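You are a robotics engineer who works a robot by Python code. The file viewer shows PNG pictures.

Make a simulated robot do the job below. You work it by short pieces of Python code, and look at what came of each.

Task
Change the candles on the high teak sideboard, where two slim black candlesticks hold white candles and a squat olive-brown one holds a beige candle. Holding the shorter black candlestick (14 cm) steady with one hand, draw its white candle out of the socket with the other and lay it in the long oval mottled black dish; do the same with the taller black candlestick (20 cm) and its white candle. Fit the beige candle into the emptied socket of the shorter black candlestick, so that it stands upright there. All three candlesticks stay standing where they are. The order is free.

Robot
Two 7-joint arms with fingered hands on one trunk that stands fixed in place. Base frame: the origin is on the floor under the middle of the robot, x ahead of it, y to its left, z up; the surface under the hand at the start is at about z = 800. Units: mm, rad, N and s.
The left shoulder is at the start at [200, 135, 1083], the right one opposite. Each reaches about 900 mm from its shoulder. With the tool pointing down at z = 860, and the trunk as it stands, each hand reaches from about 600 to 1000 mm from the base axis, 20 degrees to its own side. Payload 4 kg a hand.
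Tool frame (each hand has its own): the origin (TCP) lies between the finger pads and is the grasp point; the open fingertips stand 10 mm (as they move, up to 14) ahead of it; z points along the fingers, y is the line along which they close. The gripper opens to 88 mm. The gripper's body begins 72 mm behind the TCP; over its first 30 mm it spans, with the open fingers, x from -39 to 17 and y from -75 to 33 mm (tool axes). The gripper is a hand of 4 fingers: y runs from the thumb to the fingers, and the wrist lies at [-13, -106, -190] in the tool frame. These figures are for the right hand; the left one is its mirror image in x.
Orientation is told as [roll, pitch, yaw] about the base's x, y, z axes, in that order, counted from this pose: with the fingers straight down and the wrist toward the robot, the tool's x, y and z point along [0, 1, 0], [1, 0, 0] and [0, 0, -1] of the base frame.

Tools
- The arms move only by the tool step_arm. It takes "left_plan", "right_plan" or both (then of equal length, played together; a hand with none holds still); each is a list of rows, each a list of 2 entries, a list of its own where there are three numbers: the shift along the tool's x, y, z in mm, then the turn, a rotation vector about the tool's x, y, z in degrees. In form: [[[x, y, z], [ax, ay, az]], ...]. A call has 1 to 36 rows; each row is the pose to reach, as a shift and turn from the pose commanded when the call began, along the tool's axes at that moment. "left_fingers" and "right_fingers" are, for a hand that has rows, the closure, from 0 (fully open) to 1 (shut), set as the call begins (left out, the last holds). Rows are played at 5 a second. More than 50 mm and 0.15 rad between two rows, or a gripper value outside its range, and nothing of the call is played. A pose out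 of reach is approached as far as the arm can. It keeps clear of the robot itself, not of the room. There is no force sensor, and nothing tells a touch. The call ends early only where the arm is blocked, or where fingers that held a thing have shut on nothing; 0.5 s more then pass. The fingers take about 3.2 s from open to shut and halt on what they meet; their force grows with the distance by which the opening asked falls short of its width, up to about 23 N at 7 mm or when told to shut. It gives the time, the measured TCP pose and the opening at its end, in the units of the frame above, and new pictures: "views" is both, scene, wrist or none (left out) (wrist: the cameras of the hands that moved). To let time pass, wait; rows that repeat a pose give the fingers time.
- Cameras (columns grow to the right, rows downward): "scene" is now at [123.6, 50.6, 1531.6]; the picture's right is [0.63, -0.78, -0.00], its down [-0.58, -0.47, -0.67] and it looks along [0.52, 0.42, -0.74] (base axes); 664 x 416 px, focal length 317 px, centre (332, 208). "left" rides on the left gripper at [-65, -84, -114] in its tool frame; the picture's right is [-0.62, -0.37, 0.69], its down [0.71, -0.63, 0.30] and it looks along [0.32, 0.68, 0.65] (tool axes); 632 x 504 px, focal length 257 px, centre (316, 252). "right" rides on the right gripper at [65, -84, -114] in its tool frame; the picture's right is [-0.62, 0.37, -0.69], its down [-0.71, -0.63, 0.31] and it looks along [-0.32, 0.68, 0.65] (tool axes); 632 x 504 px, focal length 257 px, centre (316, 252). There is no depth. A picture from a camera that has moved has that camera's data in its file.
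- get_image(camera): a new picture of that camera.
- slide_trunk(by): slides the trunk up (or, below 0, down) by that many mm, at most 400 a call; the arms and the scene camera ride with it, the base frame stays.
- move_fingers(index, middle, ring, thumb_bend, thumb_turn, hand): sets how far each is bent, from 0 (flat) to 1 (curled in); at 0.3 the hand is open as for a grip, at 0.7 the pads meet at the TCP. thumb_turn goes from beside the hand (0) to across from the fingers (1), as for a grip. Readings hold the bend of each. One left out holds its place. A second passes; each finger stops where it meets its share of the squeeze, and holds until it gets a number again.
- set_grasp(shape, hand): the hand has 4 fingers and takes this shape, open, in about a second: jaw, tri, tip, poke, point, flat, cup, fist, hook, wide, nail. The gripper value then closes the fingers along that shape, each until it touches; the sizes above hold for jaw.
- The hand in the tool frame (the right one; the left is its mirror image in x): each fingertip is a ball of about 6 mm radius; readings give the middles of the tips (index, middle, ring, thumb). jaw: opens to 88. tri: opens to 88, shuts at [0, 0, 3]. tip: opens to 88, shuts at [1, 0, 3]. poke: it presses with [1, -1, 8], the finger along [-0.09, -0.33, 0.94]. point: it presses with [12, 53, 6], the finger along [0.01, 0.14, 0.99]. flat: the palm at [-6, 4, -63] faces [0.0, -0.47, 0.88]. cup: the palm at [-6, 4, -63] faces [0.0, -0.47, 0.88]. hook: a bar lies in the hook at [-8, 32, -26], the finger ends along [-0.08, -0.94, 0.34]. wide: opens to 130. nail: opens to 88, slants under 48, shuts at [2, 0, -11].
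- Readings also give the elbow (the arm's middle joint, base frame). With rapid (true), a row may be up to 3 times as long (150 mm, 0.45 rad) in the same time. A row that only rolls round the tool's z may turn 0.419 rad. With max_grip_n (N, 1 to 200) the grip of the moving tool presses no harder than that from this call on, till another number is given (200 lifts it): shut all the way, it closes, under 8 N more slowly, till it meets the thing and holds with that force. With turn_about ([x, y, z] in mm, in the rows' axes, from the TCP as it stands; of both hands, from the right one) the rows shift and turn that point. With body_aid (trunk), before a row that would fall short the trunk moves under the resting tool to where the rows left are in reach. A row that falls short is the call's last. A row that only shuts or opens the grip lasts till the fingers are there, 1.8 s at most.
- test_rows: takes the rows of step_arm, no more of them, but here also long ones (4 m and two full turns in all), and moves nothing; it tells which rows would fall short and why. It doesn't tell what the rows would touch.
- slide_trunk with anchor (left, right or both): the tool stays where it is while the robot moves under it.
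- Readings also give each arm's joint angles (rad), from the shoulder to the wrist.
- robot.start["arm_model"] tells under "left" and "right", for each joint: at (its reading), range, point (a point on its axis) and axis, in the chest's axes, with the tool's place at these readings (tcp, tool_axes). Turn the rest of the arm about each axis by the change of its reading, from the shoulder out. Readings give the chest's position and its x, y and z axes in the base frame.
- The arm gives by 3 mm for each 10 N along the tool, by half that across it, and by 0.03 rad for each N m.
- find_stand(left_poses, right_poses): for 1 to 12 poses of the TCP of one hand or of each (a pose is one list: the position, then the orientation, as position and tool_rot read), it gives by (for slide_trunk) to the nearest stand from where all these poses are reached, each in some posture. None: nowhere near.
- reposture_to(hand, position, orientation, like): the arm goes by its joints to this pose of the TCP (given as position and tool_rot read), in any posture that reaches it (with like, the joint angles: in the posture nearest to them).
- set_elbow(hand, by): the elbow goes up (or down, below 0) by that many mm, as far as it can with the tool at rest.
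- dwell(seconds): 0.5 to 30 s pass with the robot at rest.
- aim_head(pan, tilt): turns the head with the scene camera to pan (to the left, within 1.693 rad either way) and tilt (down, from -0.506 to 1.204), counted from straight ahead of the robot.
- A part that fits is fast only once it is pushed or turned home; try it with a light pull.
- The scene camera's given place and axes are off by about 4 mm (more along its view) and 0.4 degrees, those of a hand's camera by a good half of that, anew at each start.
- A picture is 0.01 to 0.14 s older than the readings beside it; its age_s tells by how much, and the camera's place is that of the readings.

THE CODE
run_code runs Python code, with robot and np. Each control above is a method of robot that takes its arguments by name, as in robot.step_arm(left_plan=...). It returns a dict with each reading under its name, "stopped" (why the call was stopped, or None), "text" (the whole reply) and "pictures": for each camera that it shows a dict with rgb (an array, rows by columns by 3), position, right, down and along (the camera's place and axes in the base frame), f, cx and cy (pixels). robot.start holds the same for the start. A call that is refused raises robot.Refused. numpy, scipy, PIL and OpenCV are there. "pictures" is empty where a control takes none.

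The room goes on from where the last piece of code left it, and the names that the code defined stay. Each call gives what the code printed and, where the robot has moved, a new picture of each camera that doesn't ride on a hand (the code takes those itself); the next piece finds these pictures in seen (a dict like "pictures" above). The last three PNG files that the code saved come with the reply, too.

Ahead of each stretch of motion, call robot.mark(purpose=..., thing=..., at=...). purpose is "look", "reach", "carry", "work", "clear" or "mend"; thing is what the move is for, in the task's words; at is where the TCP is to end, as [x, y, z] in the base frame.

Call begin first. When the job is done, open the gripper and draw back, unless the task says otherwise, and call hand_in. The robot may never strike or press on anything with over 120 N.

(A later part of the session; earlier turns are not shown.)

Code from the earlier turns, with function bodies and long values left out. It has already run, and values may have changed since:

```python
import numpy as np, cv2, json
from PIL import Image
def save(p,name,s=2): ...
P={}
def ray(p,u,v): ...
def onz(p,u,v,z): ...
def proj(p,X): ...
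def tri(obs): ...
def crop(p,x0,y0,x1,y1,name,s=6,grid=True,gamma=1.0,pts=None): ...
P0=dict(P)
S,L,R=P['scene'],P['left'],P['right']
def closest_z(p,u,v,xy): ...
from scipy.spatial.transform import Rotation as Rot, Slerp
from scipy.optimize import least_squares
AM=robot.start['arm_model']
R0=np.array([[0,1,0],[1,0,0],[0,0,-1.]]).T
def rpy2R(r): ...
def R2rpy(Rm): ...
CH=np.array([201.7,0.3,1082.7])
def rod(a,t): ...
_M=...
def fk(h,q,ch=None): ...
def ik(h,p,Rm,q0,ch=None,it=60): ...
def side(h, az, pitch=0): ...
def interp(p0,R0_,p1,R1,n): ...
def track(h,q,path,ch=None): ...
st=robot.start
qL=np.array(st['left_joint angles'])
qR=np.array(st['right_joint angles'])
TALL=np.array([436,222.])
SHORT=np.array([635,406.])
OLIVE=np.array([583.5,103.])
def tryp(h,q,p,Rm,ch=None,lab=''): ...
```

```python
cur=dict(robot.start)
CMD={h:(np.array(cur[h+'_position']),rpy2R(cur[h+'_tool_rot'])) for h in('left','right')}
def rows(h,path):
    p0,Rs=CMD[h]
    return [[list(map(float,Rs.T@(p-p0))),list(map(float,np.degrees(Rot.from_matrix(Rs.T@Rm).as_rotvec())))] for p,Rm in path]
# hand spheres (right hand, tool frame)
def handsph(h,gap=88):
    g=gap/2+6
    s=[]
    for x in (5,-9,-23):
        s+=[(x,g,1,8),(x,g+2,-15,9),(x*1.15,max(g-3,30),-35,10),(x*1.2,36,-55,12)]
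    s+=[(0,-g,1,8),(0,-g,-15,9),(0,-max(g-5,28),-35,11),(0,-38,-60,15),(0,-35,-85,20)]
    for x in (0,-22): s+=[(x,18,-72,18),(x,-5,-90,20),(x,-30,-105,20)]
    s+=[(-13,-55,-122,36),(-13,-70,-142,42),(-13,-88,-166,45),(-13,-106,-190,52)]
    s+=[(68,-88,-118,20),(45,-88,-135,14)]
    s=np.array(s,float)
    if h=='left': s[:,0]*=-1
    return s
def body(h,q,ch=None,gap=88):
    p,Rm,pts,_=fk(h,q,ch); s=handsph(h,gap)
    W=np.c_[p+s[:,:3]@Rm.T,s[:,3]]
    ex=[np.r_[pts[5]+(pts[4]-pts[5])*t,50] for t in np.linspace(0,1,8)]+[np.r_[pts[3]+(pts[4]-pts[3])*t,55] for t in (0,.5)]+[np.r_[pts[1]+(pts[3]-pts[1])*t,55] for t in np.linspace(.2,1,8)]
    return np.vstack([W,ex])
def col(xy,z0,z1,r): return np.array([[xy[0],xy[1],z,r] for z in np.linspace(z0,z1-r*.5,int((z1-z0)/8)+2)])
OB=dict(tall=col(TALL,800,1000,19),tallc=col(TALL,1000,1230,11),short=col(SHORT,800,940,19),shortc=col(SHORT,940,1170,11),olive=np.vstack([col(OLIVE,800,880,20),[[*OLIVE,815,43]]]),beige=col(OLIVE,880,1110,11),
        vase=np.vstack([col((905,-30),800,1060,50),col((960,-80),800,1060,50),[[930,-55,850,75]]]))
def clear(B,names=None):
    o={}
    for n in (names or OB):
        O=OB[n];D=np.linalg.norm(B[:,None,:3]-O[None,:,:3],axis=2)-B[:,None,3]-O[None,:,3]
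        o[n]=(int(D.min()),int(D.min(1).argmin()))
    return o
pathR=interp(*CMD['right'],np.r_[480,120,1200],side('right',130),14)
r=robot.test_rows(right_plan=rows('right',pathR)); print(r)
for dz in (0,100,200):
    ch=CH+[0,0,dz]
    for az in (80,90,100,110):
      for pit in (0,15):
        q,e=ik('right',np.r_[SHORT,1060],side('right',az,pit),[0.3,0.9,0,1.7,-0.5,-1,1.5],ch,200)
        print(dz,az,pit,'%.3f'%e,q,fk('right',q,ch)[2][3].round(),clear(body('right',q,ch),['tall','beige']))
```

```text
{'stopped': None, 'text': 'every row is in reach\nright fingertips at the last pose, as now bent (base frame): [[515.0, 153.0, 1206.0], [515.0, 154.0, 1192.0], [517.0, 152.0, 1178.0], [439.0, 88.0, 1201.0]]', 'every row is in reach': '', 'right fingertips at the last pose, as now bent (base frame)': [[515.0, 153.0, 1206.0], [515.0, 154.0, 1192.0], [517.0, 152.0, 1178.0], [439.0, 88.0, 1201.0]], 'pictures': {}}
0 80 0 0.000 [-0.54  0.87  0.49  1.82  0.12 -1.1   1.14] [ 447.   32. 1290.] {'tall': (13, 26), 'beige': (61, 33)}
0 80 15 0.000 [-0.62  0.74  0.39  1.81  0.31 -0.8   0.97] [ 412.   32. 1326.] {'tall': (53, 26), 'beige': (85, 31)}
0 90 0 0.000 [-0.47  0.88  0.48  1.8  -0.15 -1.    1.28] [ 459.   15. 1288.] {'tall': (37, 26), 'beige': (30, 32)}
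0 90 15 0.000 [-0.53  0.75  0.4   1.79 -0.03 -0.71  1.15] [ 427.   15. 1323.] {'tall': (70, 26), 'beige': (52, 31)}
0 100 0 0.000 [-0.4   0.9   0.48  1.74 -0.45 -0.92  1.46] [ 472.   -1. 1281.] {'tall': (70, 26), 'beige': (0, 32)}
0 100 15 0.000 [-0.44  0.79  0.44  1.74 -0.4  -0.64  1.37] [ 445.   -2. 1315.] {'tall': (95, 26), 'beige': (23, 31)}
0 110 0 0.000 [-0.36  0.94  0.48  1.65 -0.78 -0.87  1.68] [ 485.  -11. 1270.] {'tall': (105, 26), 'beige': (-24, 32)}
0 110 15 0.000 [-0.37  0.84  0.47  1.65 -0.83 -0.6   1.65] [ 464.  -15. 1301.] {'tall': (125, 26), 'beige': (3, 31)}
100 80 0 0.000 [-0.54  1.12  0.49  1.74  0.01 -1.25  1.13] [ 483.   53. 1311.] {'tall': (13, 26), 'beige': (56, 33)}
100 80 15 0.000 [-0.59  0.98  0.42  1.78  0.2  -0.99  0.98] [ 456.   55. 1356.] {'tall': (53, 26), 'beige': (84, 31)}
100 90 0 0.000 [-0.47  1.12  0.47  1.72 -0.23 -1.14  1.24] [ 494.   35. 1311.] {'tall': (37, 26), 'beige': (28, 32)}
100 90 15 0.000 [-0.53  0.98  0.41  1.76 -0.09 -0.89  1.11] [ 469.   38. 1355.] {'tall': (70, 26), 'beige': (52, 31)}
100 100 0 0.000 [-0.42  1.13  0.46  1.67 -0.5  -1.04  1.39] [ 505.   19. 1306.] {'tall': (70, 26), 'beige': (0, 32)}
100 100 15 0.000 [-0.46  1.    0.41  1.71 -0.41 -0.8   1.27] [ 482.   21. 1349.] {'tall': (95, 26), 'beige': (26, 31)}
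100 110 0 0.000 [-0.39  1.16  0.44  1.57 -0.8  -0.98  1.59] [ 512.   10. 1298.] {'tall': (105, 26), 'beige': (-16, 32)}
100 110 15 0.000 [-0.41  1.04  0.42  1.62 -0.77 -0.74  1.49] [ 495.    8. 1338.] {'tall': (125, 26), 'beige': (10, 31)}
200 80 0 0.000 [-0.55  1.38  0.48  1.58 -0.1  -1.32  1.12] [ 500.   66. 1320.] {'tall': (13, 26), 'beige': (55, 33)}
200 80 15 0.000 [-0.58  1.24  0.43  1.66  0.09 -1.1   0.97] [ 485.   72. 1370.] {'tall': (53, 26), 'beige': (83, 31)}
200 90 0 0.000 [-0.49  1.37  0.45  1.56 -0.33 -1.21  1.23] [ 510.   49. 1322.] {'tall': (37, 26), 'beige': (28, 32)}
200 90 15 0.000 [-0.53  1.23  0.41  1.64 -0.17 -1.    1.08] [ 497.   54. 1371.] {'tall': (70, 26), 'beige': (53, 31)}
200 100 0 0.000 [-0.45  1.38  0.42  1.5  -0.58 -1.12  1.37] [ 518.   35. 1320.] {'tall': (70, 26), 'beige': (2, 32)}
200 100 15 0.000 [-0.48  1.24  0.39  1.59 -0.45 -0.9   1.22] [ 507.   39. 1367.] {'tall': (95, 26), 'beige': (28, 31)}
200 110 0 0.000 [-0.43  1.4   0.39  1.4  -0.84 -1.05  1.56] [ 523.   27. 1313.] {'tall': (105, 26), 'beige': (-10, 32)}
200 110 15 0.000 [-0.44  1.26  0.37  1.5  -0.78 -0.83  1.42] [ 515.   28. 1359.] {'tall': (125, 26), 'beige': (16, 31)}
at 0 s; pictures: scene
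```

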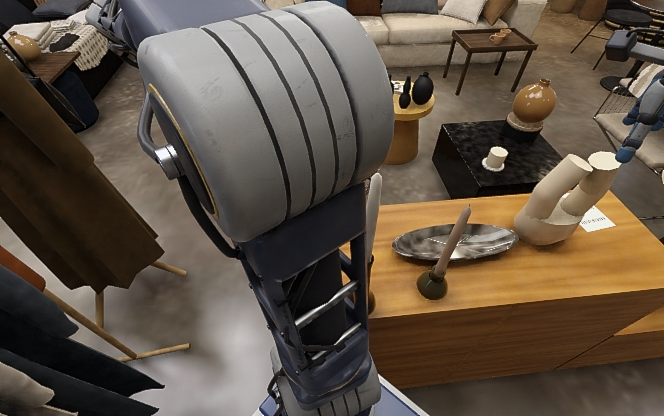

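```python
rimS=np.array([(252,632),(275,590),(330,560),(420,530),(540,510),(720,500),(840,507),(940,530),(995,560),(1015,595),(985,635),(900,678),(780,712),(660,727),(480,722),(360,702),(285,672)])/6+[350,140]
rimL=np.array([(440,126),(480,145),(520,210),(545,300),(552,390),(540,500),(505,600),(450,672),(400,698),(350,692),(305,630),(275,530),(268,430),(285,320),(325,210),(380,145)])/4+[400,0]
rimR=np.array([(0,325),(120,311),(280,310),(440,320),(600,345),(740,385),(810,420),(837,460),(815,500),(740,530),(600,555),(440,565),(280,560),(140,547)])/4+[0,140]
def ellres(x,sets):
    cx,cy,z,a,b,th=x;res=[]
    for p,U in sets:
        for u,v in U:
            X=onz(p,u,v,z)[:2]-[cx,cy];l=X@[np.cos(th),np.sin(th)];m=X@[-np.sin(th),np.cos(th)]
            f=np.sqrt((l/a)**2+(m/b)**2);g=np.hypot(l/a**2,m/b**2)/f
            res.append((f-1)/g)
    return res
s=least_squares(ellres,[737,116,828,175,60,-.785],args=([(S,rimS),(L,rimL),(R,rimR)],));print(s.x,np.degrees(s.x[5]),np.std(s.fun))
DISH=s.x
ax=np.array([np.cos(DISH[5]),np.sin(DISH[5])]);lat=np.array([-ax[1],ax[0]])
for z in (805,810,815):
  print(z,[ (np.array([ (onz(p,u,v,z)[:2]-DISH[:2])@ax,(onz(p,u,v,z)[:2]-DISH[:2])@lat]).round()) for p,u,v in [(R,113,253),(S,456,245.5),(R,100,233.5),(R,110,273.5),(L,481,115),(L,526,95),(S,445,234)]])
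def dishpose(tilt,pit=0,yaw=45):
    Rm=rpy2R([0,0,np.radians(yaw)])@Rot.from_euler('x',tilt,degrees=True).as_matrix()@Rot.from_euler('y',-pit,degrees=True).as_matrix()
    return Rm
for tilt in (0,10,20,30):
  for al in (0,20):
    Rm=dishpose(tilt);p=np.r_[DISH[:2]-ax*al,825]
    q,e=ik('right',p,Rm,[-0.05,0.95,0.41,1.71,-0.25,0,-0.33],None,200)
    print(tilt,al,Rm[:,2],q,fk('right',q)[2][3].round(),clear(body('right',q,gap=35),['beige','olive','vase']))
```

```text
[736.02 113.11 828.23 179.48  60.37  -0.78] -44.65573035672243 1.847673467694071
805 [array([0., 3.]), array([9., 1.]), array([-20.,  41.]), array([ -4., -38.]), array([-5., 37.]), array([  2., -41.]), array([-7., 43.])]
810 [array([-0.,  2.]), array([ 7., -2.]), array([-21.,  39.]), array([ -4., -39.]), array([-9., 36.]), array([ -3., -42.]), array([-10.,  40.])]
815 [array([-1., -0.]), array([ 4., -6.]), array([-21.,  38.]), array([ -5., -40.]), array([-14.,  35.]), array([ -7., -42.]), array([-12.,  36.])]
0 0 [ 0.  0. -1.] [-0.05  0.96  0.41  1.71 -0.25 -0.05 -0.33] [ 514. -105. 1262.] {'beige': (11, 27), 'olive': (44, 27), 'vase': (130, 21)}
0 20 [ 0.  0. -1.] [-0.11  0.94  0.37  1.75 -0.23 -0.09 -0.31] [ 509.  -89. 1268.] {'beige': (-1, 27), 'olive': (38, 27), 'vase': (149, 21)}
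10 0 [-0.12 -0.12 -0.98] [-0.15  0.96  0.32  1.58 -0.22  0.2  -0.3 ] [ 511.  -77. 1260.] {'beige': (27, 27), 'olive': (64, 27), 'vase': (124, 26)}
10 20 [-0.12 -0.12 -0.98] [-0.2   0.94  0.29  1.62 -0.19  0.17 -0.28] [ 505.  -63. 1266.] {'beige': (19, 27), 'olive': (60, 27), 'vase': (142, 26)}
20 0 [-0.24 -0.24 -0.94] [-0.23  1.    0.26  1.42 -0.21  0.47 -0.27] [ 513.  -51. 1247.] {'beige': (40, 33), 'olive': (84, 27), 'vase': (112, 26)}
20 20 [-0.24 -0.24 -0.94] [-0.28  0.98  0.23  1.46 -0.18  0.44 -0.25] [ 506.  -39. 1253.] {'beige': (23, 33), 'olive': (72, 12), 'vase': (131, 26)}
30 0 [-0.35 -0.35 -0.87] [-0.3   1.08  0.21  1.23 -0.21  0.74 -0.25] [ 518.  -29. 1223.] {'beige': (34, 34), 'olive': (88, 12), 'vase': (106, 26)}
30 20 [-0.35 -0.35 -0.87] [-0.34  1.06  0.19  1.27 -0.19  0.72 -0.22] [ 511.  -18. 1229.] {'beige': (21, 34), 'olive': (74, 12), 'vase': (126, 26)}
at 0 s; pictures: none, as the robot has not moved
```

```python
from scipy.interpolate import CubicSpline, PchipInterpolator
from scipy.spatial.transform import RotationSpline
def curve(h,wps,start=None):
    W=[start or CMD[h]]+[(np.array(p,float),Rm) for p,Rm in wps]
    d=[max(np.linalg.norm(b[0]-a[0])/300,Rot.from_matrix(a[1].T@b[1]).magnitude(),1e-4) for a,b in zip(W[:-1],W[1:])]
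    t=np.r_[0,np.cumsum(d)];t/=t[-1]
    cp=PchipInterpolator(t,np.array([w[0] for w in W]))
    Rb=W[len(W)//2][1]
    cr=PchipInterpolator(t,np.array([Rot.from_matrix(Rb.T@w[1]).as_rotvec() for w in W]))
    return lambda s:(cp(s),Rb@Rot.from_rotvec(cr(s)).as_matrix())
def ease(u,a=.25):
    v=1/(1-a)
    return np.where(u<a,v*u*u/(2*a),np.where(u>1-a,1-v*(1-u)**2/(2*a),v*(u-a/2)))
def plan(mm=38,rad=.125,nmin=2,**kw):
    C={h:curve(h,w) for h,w in kw.items()}
    for n in range(nmin,200):
        ss=ease(np.linspace(0,1,n+1));ok=True;out={}
        for h,c in C.items():
            pa=[c(s) for s in ss];out[h]=pa[1:]
            if max(np.linalg.norm(b[0]-a[0]) for a,b in zip(pa[:-1],pa[1:]))>mm or max(Rot.from_matrix(a[1].T@b[1]).magnitude() for a,b in zip(pa[:-1],pa[1:]))>rad: ok=False;break
        if ok:return out
def check(pl,names=None,gaps=dict(left=88,right=88),every=2,held=None):
    ch=np.array(cur['chest position']);Q={h:np.array(cur[h+'_joint angles']) for h in('left','right')}
    n=len(next(iter(pl.values())));print('rows',n)
    for i in range(n):
        for h in pl: Q[h],e=ik(h,*pl[h][i],Q[h],ch); 
        if i%every==0 or i==n-1:
            B={h:body(h,Q[h],ch,gaps[h]) for h in Q}
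            if held is not None and 'right' in pl:
                p,Rm=pl['right'][i];B['right']=np.vstack([B['right'],[np.r_[p+Rm[:,0]*t,11] for t in np.linspace(held[0],held[1],25)]])
            D=np.linalg.norm(B['left'][:,None,:3]-B['right'][None,:,:3],axis=2)-B['left'][:,None,3]-B['right'][None,:,3]
            for h in pl:
                c={k:v for k,v in clear(B[h],names).items() if v[0]<60}
                print(i,h[0],pl[h][i][0].round(),Q[h],c,'LR',int(D.min()),'low',int((B[h][:,2]-B[h][:,3]).min()))
    if n<=36: print(robot.test_rows(**{h+'_plan':rows(h,pl[h]) for h in pl})['text'])
def status(r):
    global cur
    cur.update({k:v for k,v in r.items() if k not in('pictures','text')})
    print('t',r.get('time_s'),'stopped',r['stopped'],'chest',r.get('chest position'))
    for h in('left','right'):
        p=np.array(cur[h+'_position']);Rm=rpy2R(cur[h+'_tool_rot'])
        print(h,p,'err',(p-CMD[h][0]).round(1),np.degrees(Rot.from_matrix(Rm@CMD[h][1].T).as_rotvec()).round(2),'gap',cur[h+'_finger_gap'],'q',np.array(cur[h+'_joint angles']),'elb',cur[h+'_elbow'])
        if cur[h+'_finger_gap']<60: print('    tips',cur[h+'_fingertips'],cur[h+'_bend'])
    if r['stopped']: print(r['text'])
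def go(pl,**kw):
    r=robot.step_arm(**{h+'_plan':rows(h,pl[h]) for h in pl},**kw)
    for h in pl: CMD[h]=pl[h][-1]
    status(r);return r
HIST=[]
def pics(cs=('scene','left','right'),sv=True):
    for c in cs:
        P[c]=robot.get_image(camera=c)['pictures'][c]
        if sv: save(P[c],c+'.png')
    HIST.append(dict(P))
RL=side('left',-110);RR=side('right',132)
gL=np.r_[TALL,957];gR=np.r_[TALL,1095]
preL=gL-RL[:,2]*60;preR=gR-RR[:,2]*55
def mid(Ra,Rb,s): return Slerp([0,1],Rot.from_matrix([Ra,Rb]))(s).as_matrix()
pl=plan(left=[((468,350,1050),mid(CMD['left'][1],RL,.7)),(preL,RL)],right=[((500,130,1215),mid(CMD['right'][1],RR,.7)),(preR,RR)])
check(pl)
```

```text
rows 19
0 l [ 396.  465. 1226.] [ 1.1  -0.   -0.21  1.77  0.66  1.27 -1.48] {} LR 165 low 1100
0 r [ 627.  -30. 1292.] [-0.14 -0.06  0.12  1.63 -0.17  0.95  0.32] {} LR 165 low 1100
2 l [ 408.  458. 1213.] [ 1.09  0.05 -0.2   1.76  0.66  1.31 -1.44] {} LR 169 low 1099
2 r [ 612.  -14. 1291.] [-0.14 -0.09  0.11  1.66 -0.04  0.96  0.26] {} LR 169 low 1100
4 l [ 428.  442. 1186.] [ 1.07  0.14 -0.18  1.76  0.69  1.39 -1.38] {} LR 175 low 1098
4 r [ 586.   16. 1286.] [-0.16 -0.12  0.07  1.72  0.21  0.96  0.15] {} LR 175 low 1100
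6 l [ 446.  420. 1151.] [ 1.06  0.25 -0.15  1.77  0.73  1.47 -1.34] {} LR 183 low 1096
6 r [ 557.   50. 1273.] [-0.2  -0.15  0.02  1.83  0.5   0.95  0.  ] {} LR 183 low 1100
8 l [ 459.  395. 1115.] [ 1.05  0.38 -0.12  1.8   0.77  1.54 -1.32] {} LR 190 low 1087
8 r [ 533.   82. 1255.] [-0.25 -0.14 -0.04  1.96  0.81  0.95 -0.2 ] {} LR 190 low 1100
10 l [ 467.  369. 1077.] [ 1.04  0.51 -0.09  1.84  0.81  1.6  -1.32] {} LR 191 low 1045
10 r [ 512.  111. 1232.] [-0.29 -0.1  -0.08  2.1   1.14  0.99 -0.44] {} LR 191 low 1100
12 l [ 468.  340. 1037.] [ 1.04  0.65 -0.06  1.89  0.84  1.64 -1.34] {} LR 166 low 1004
12 r [ 495.  139. 1204.] [-0.31  0.01 -0.09  2.22  1.44  1.11 -0.72] {} LR 166 low 1100
14 l [464. 309. 995.] [ 1.03  0.82 -0.02  1.93  0.85  1.67 -1.37] {} LR 146 low 962
14 r [ 482.  162. 1152.] [-0.32  0.23 -0.07  2.33  1.68  1.3  -1.04] {'beige': (28, 20)} LR 146 low 1096
16 l [459. 286. 967.] [ 1.03  0.95  0.01  1.95  0.86  1.69 -1.4 ] {'tall': (56, 0)} LR 112 low 911
16 r [ 475.  177. 1109.] [-0.32  0.44 -0.02  2.34  1.77  1.46 -1.23] {'tallc': (57, 0), 'beige': (22, 21)} LR 112 low 1054
18 l [457. 278. 957.] [ 1.03  0.99  0.01  1.95  0.86  1.69 -1.41] {'tall': (50, 0)} LR 102 low 892
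18 r [ 473.  181. 1095.] [-0.32  0.52 -0.01  2.34  1.79  1.51 -1.29] {'tallc': (54, 0), 'beige': (23, 21)} LR 102 low 1030
every row is in reach
left fingertips at the last pose, as now bent (base frame): [[501.0, 260.0, 963.0], [502.0, 259.0, 949.0], [503.0, 262.0, 935.0], [408.0, 295.0, 958.0]]
right fingertips at the last pose, as now bent (base frame): [[506.0, 215.0, 1101.0], [507.0, 216.0, 1087.0], [509.0, 214.0, 1073.0], [434.0, 148.0, 1096.0]]
at 0 s; pictures: scene
```

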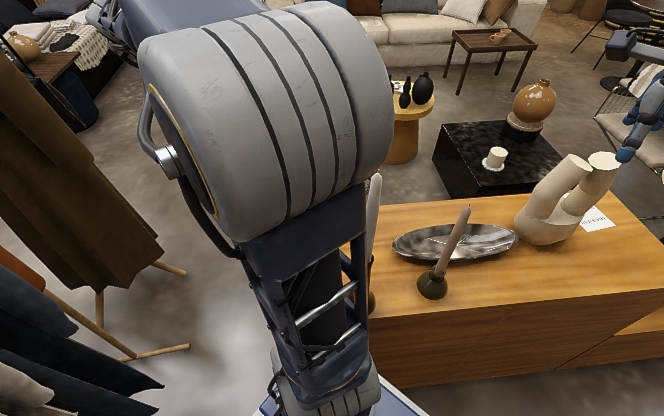

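```python
RR=side('right',126);preR=gR-RR[:,2]*50
pl=plan(left=[((468,350,1050),mid(CMD['left'][1],RL,.7)),(preL,RL)],right=[((492,130,1215),mid(CMD['right'][1],RR,.7)),(preR,RR)])
check(pl,every=4)
robot.mark(purpose='reach',thing='taller black candlestick and its white candle',at=[436,222,1095])
r=go(pl);pics()
```

```text
rows 18
0 l [ 396.  465. 1226.] [ 1.1  -0.   -0.21  1.77  0.66  1.27 -1.48] {} LR 165 low 1100
0 r [ 626.  -30. 1292.] [-0.14 -0.06  0.12  1.64 -0.16  0.95  0.32] {} LR 165 low 1100
4 l [ 431.  439. 1181.] [ 1.07  0.16 -0.18  1.76  0.7   1.4  -1.38] {} LR 177 low 1098
4 r [ 578.   21. 1284.] [-0.17 -0.15  0.07  1.76  0.24  0.93  0.16] {} LR 177 low 1100
8 l [ 462.  389. 1105.] [ 1.04  0.41 -0.12  1.81  0.78  1.56 -1.32] {} LR 194 low 1076
8 r [ 520.   89. 1249.] [-0.3  -0.19 -0.07  2.05  0.89  0.88 -0.22] {} LR 194 low 1100
12 l [ 467.  329. 1022.] [ 1.04  0.71 -0.04  1.9   0.85  1.66 -1.35] {} LR 147 low 989
12 r [ 482.  148. 1188.] [-0.4   0.01 -0.15  2.35  1.62  1.09 -0.87] {'beige': (59, 11)} LR 147 low 1100
16 l [457. 281. 960.] [ 1.03  0.98  0.01  1.95  0.86  1.69 -1.41] {'tall': (52, 12)} LR 107 low 897
16 r [ 466.  180. 1099.] [-0.4   0.46 -0.08  2.44  1.92  1.51 -1.33] {'tallc': (51, 0), 'beige': (38, 21)} LR 107 low 1036
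17 l [457. 278. 957.] [ 1.03  0.99  0.01  1.95  0.86  1.69 -1.41] {'tall': (50, 0)} LR 104 low 892
17 r [ 465.  182. 1095.] [-0.4   0.48 -0.08  2.43  1.92  1.53 -1.35] {'tallc': (51, 0), 'beige': (38, 21)} LR 104 low 1029
every row is in reach
left fingertips at the last pose, as now bent (base frame): [[501.0, 260.0, 963.0], [502.0, 259.0, 949.0], [503.0, 262.0, 935.0], [408.0, 295.0, 958.0]]
right fingertips at the last pose, as now bent (base frame): [[502.0, 212.0, 1100.0], [503.0, 213.0, 1086.0], [505.0, 211.0, 1072.0], [423.0, 153.0, 1095.0]]
t 4.8 stopped None chest [202.1, 0.6, 1082.6]
left [454.6 279.9 957.4] err [-1.9  1.5  0.4] [0.03 0.11 0.12] gap 87.7 q [ 1.03  0.98  0.01  1.96  0.85  1.69 -1.41] elb [363.6, 410.1, 1255.6]
right [ 463.8  181.2 1094.4] err [-1.6 -0.3 -0.6] [-0.01  0.13 -0.19] gap 87.7 q [-0.38  0.47 -0.06  2.44  1.92  1.52 -1.35] elb [385.3, -65.5, 1387.1]
at 5 s; pictures: scene, scene.png, left.png, right.png
```

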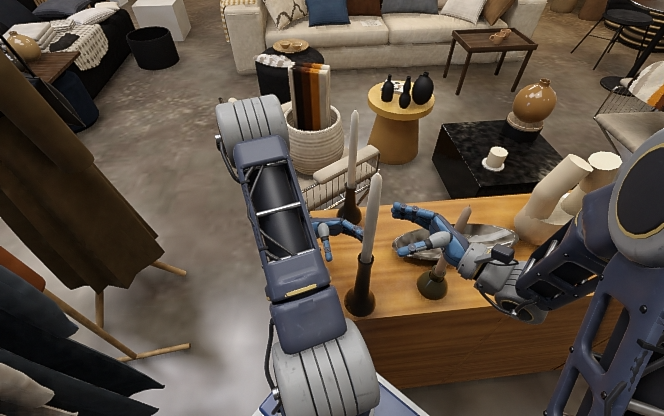

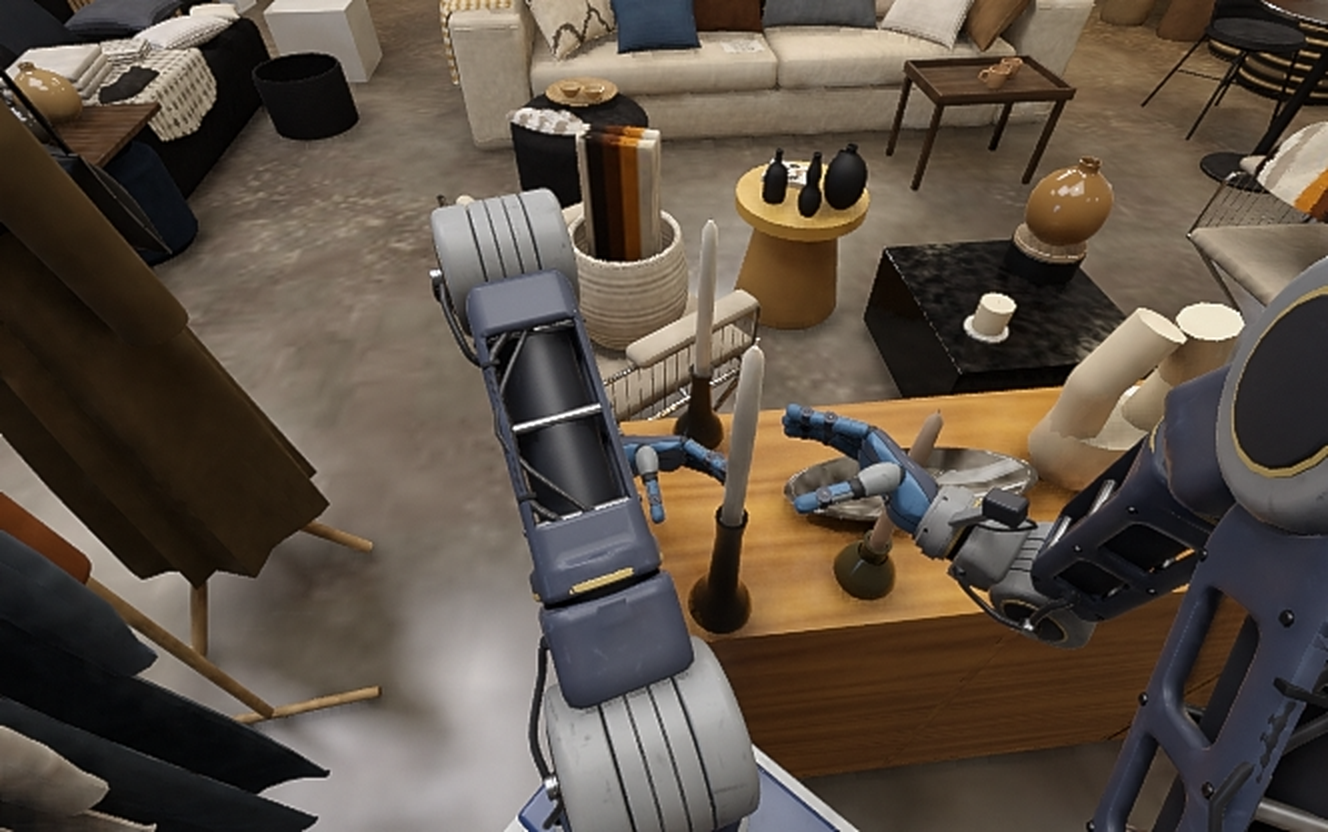

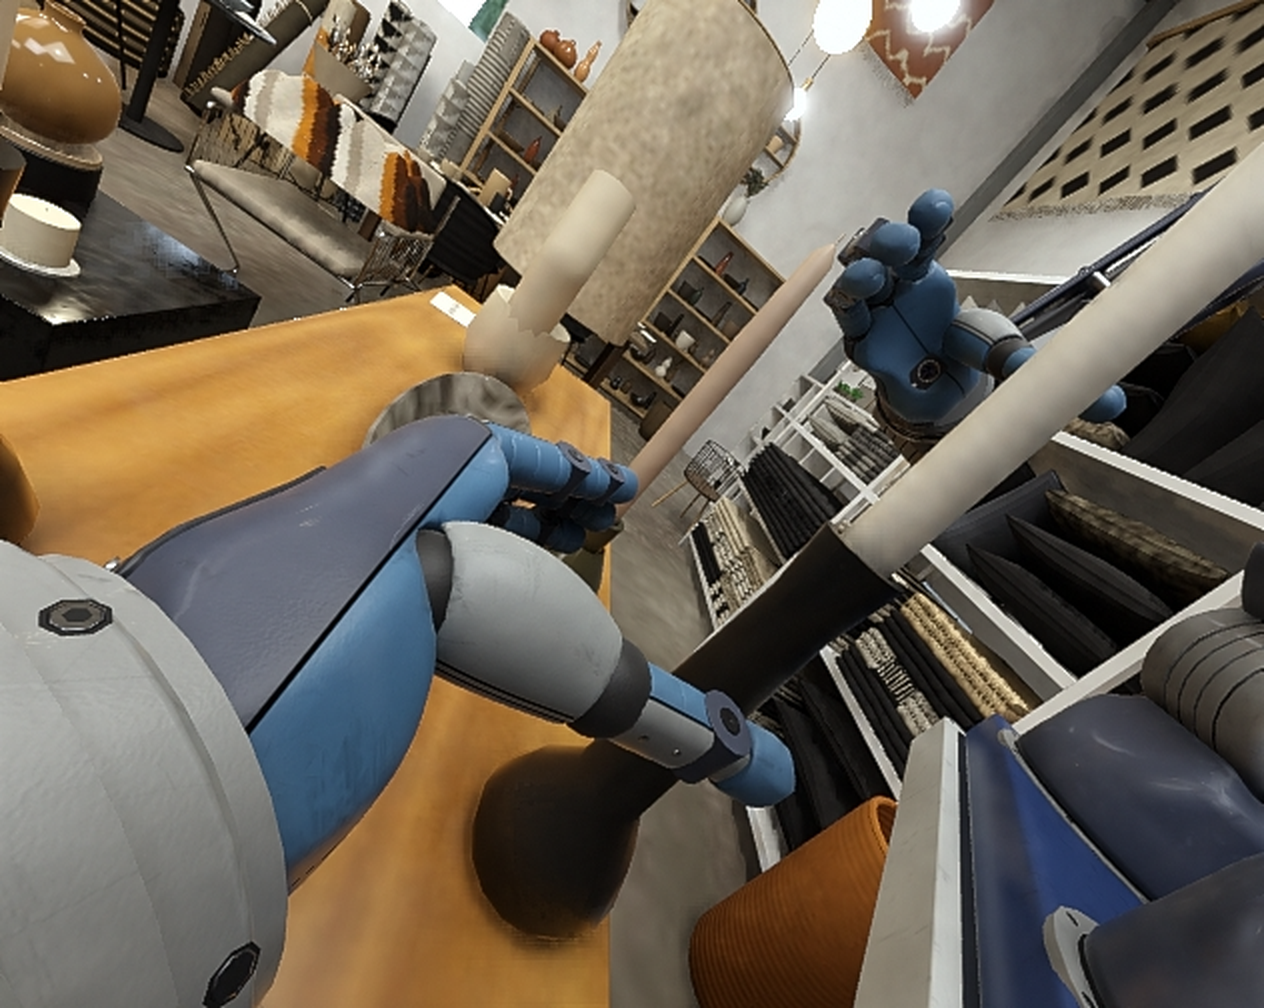

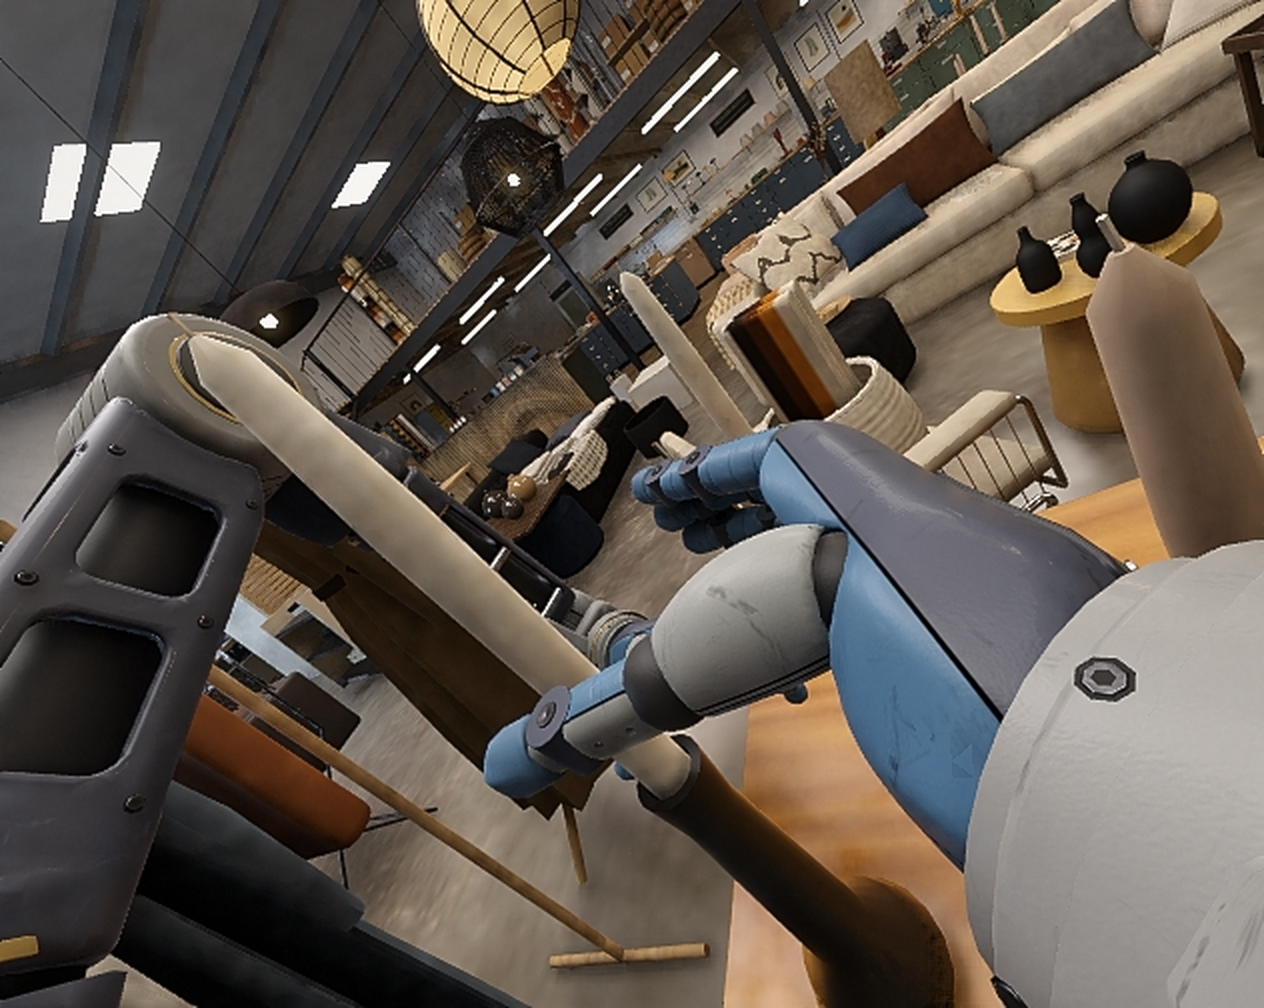

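```python
def rect(p,xy,z0,z1,w=45,s=4,gamma=.7):
    v=np.array(xy[:2])-np.array(p['position'])[:2];v/=np.linalg.norm(v);n=np.array([v[1],-v[0],0])
    a=(np.arange(int(2*w*s))+.5)/s-w;z=z1-(np.arange(int((z1-z0)*s))+.5)/s
    X=np.r_[xy[:2],0]+a[None,:,None]*n+z[:,None,None]*np.array([0,0,1.])
    U=proj(p,X).astype('float32')-.5
    im=cv2.remap(np.asarray(p['rgb']).astype('uint8'),U[...,0],U[...,1],cv2.INTER_CUBIC)
    return (255*(im/255.)**gamma).astype('uint8'),n,a,z
def rects(ps,xy,z0,z1,name,w=45,s=4,gamma=.7,marks=(-11,0,11)):
    out=[]
    for p in ps:
        im,n,a,z=rect(p,xy,z0,z1,w,s,gamma);im=im.copy()
        for zz in range(int(np.ceil(z0/10))*10,int(z1),10):
            Y=int((z1-zz)*s);cv2.line(im,(0,Y),(6,Y),(0,255,0),1)
            if zz%20==0 or s>5:cv2.putText(im,str(zz),(7,Y+4),0,.38,(0,255,0),1)
            for m in marks: cv2.line(im,(int((m+w)*s),Y-3),(int((m+w)*s),Y+3),(255,0,0),1)
        out.append(im);print('n',n[:2],'dist',np.linalg.norm(np.array(xy[:2])-p['position'][:2]).round())
    Image.fromarray(np.hstack(out)).save(name)
def edges(p,xy,z0,z1,r=11,search=5):
    im,n,a,z=rect(p,xy,z0,z1,r+search+4,10,1.0);im=im.astype(float)
    g=np.linalg.norm(np.gradient(cv2.GaussianBlur(im,(0,0),2),axis=1),axis=2);g=np.sqrt(g).mean(0)
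    e=[]
    for sg in(-1,1):
        m=np.abs(a-sg*r)<search;e.append(a[m][g[m].argmax()])
    return n[:2],(e[0]+e[1])/2,e[1]-e[0]
def fitaxis(ps,xy,z0,z1,r=11,search=5,wts=None,pr=True):
    E=[edges(p,xy,z0,z1,r,search) for p in ps];w=np.array(wts or [1]*len(ps),float)
    A=np.array([e[0] for e in E]);b=np.array([e[1] for e in E]);d=np.linalg.lstsq(A*w[:,None],b*w,rcond=None)[0]
    if pr: print('z',z0,z1,'xy',np.array(xy[:2])+d,'offs',b,'res',b-A@d,'widths',np.array([e[2] for e in E]))
    return np.array(xy[:2])+d
S,L,R=P['scene'],P['left'],P['right']
rects([S,L,R],TALL,900,1240,'a.png',s=3.5)
rects([S,P0['left'],R],SHORT,790,1180,'b.png',s=3,w=50)
rects([S,P0['scene'],P0['left'],L,R],OLIVE,790,1120,'c.png',s=3,w=48)
for z in (1015,1060,1100,1140): fitaxis([S,L,R],TALL,z,z+20)
for z in (1060,1100): fitaxis([S,P0['left'],R],SHORT,z,z+30)
```

```text
n [ 0.48 -0.88] dist 356.0
n [-0.99 -0.11] dist 194.0
n [0.99 0.15] dist 183.0
n [ 0.57 -0.82] dist 622.0
n [ 0.01 -1.  ] dist 325.0
n [ 0.9  -0.43] dist 403.0
n [ 0.11 -0.99] dist 462.0
n [ 0.11 -0.99] dist 463.0
n [-0.74 -0.67] dist 405.0
n [-0.88 -0.48] dist 355.0
n [ 0.46 -0.89] dist 135.0
z 1015 1035 xy [434.32 216.53] offs [ 3.95  1.2  -3.55] res [-0.04 -1.09 -1.08] widths [20.  21.7 19.2]
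z 1060 1080 xy [434.81 217.62] offs [ 3.25  1.05 -2.45] res [-0.02 -0.63 -0.62] widths [21.  29.8 20.8]
z 1100 1120 xy [433.72 221.15] offs [-0.35  2.45 -2.3 ] res [0.   0.08 0.08] widths [28.4 18.  20.9]
z 1140 1160 xy [437.82 218.75] offs [ 3.6  -4.95 -2.15] res [-0.13 -3.51 -3.47] widths [20.3 22.  20.6]
z 1060 1090 xy [635.67 407.06] offs [-0.4 -1.1  0.1] res [ 0.09 -0.05 -0.05] widths [31.1 21.3 21.3]
z 1100 1130 xy [636.89 405.81] offs [ 3.85 -1.25  0.15] res [ 2.62 -1.46 -1.64] widths [19.8 19.4 19.4]
at 5 s; pictures: a.png, b.png, c.png
```

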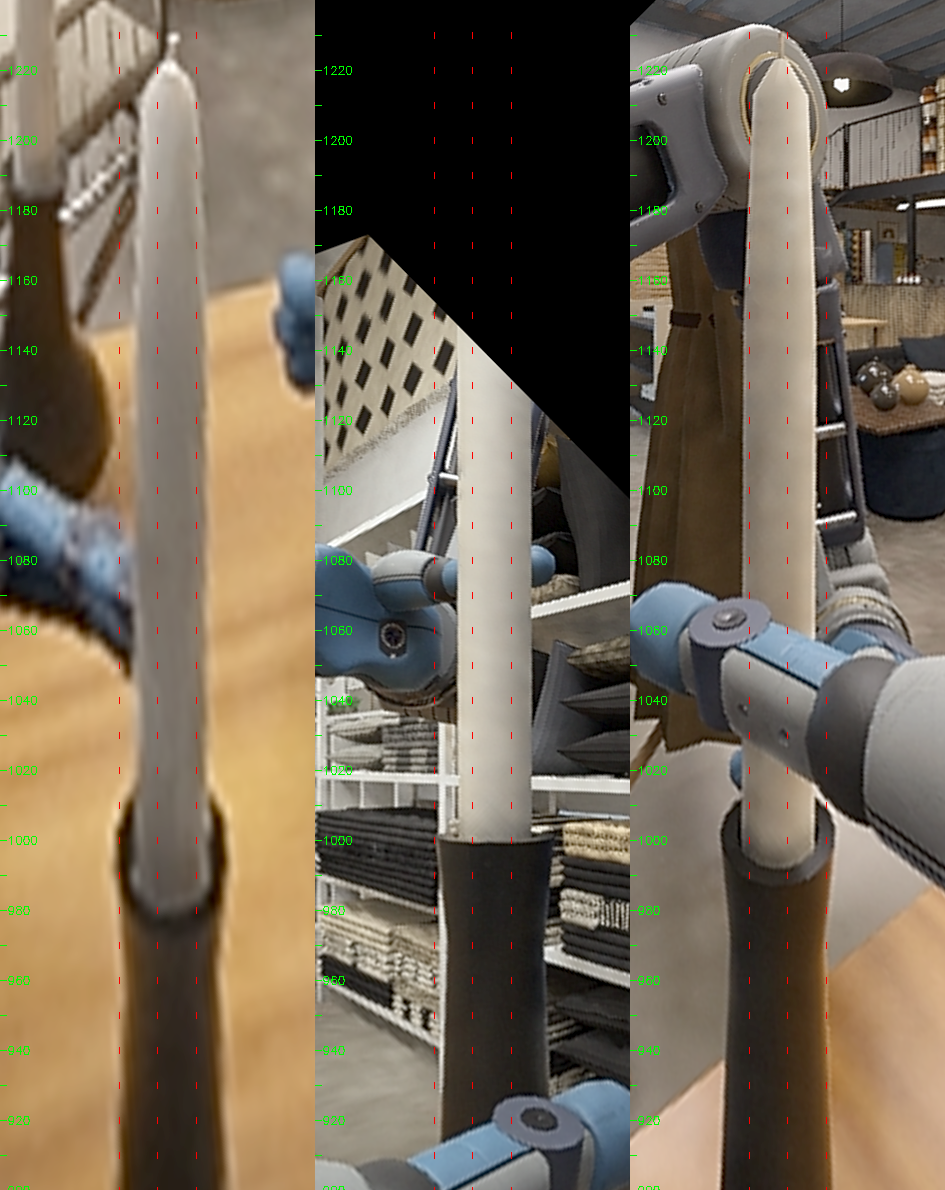

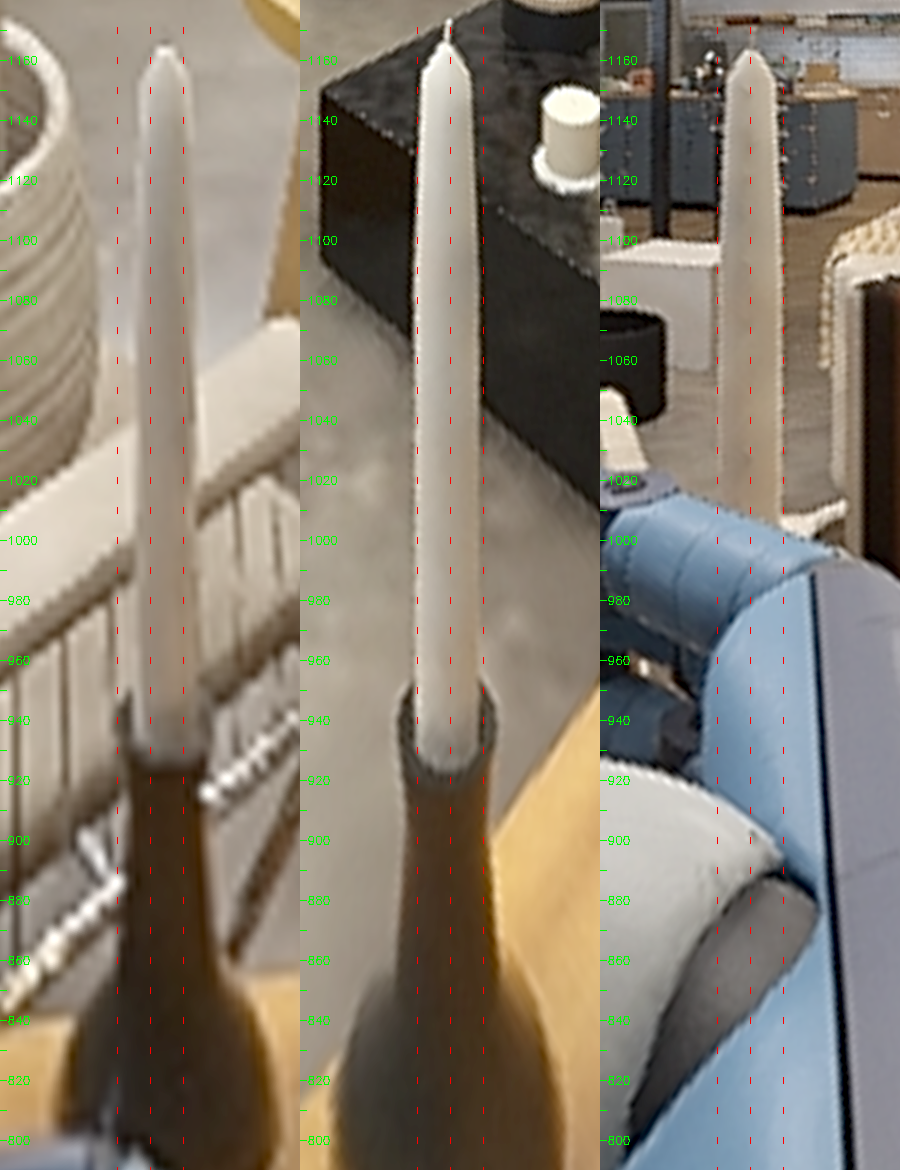

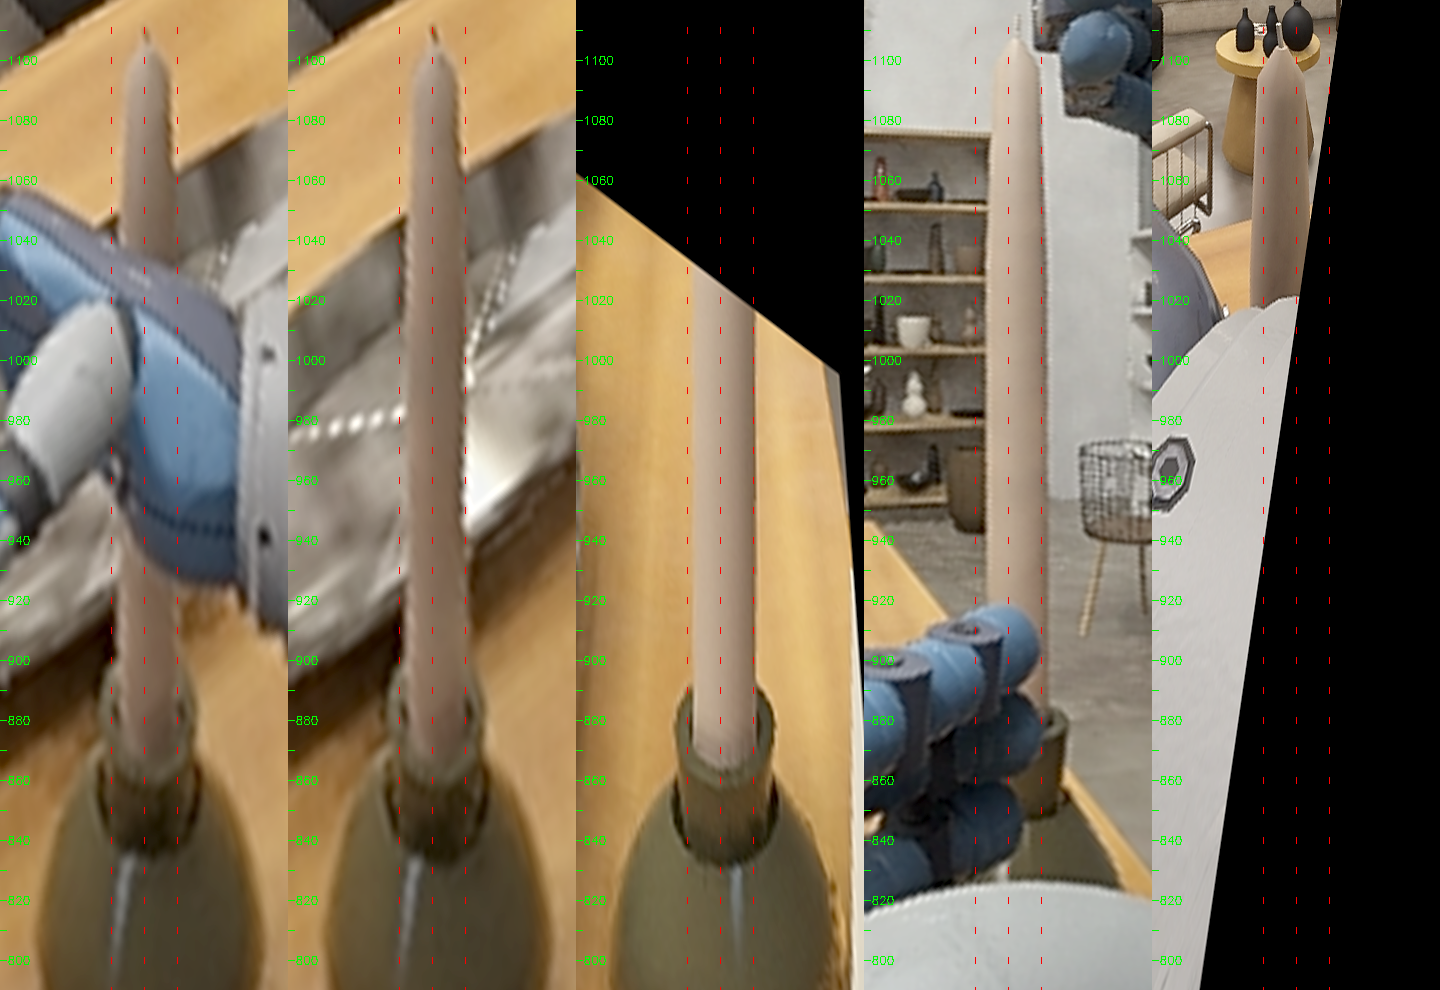

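```python
def tipsW(h,c=None):
    c=c or cur
    return np.array(c[h+'_position'])+np.array(c[h+'_fingertips'])@rpy2R(c[h+'_tool_rot']).T
def ballpts(p,X,r=6):
    v=X-p['position'];v/=np.linalg.norm(v);a=np.cross(v,[0,0,1]);a/=np.linalg.norm(a);b=np.cross(v,a)
    return [X]+[X+r*(a*np.cos(t)+b*np.sin(t)) for t in np.linspace(0,6.283,40)]
cur1=dict(cur)
allt=np.vstack([tipsW('left'),tipsW('right')])
crop(L,260,210,420,420,'a.png',5,pts=sum([ballpts(L,X) for X in allt],[]),gamma=.7)
crop(R,222,210,420,420,'b.png',5,pts=sum([ballpts(R,X) for X in allt],[]),gamma=.7)
crop(L,400,80,580,230,'c.png',6,pts=sum([ballpts(L,X) for X in allt],[]),gamma=.7)
for h,p in(('left',L),('right',R)):
    Rm=rpy2R(cur[h+'_tool_rot']);print(Rm.T@(p['position']-cur[h+'_position']))
print(cur['left_fingertips'],cur['right_fingertips'])
```

```text
[ -64.65  -84.57 -113.22]
[  66.37  -82.51 -113.24]
[[-5.1, 48.8, 1.7], [8.7, 50.0, 3.1], [23.2, 50.3, -0.2], [-0.2, -49.4, 0.6]] [[4.5, 49.0, 2.1], [-8.9, 50.0, 3.2], [-22.9, 50.1, -0.5], [-0.3, -49.8, 1.3]]
at 5 s; pictures: a.png, b.png, c.png
```

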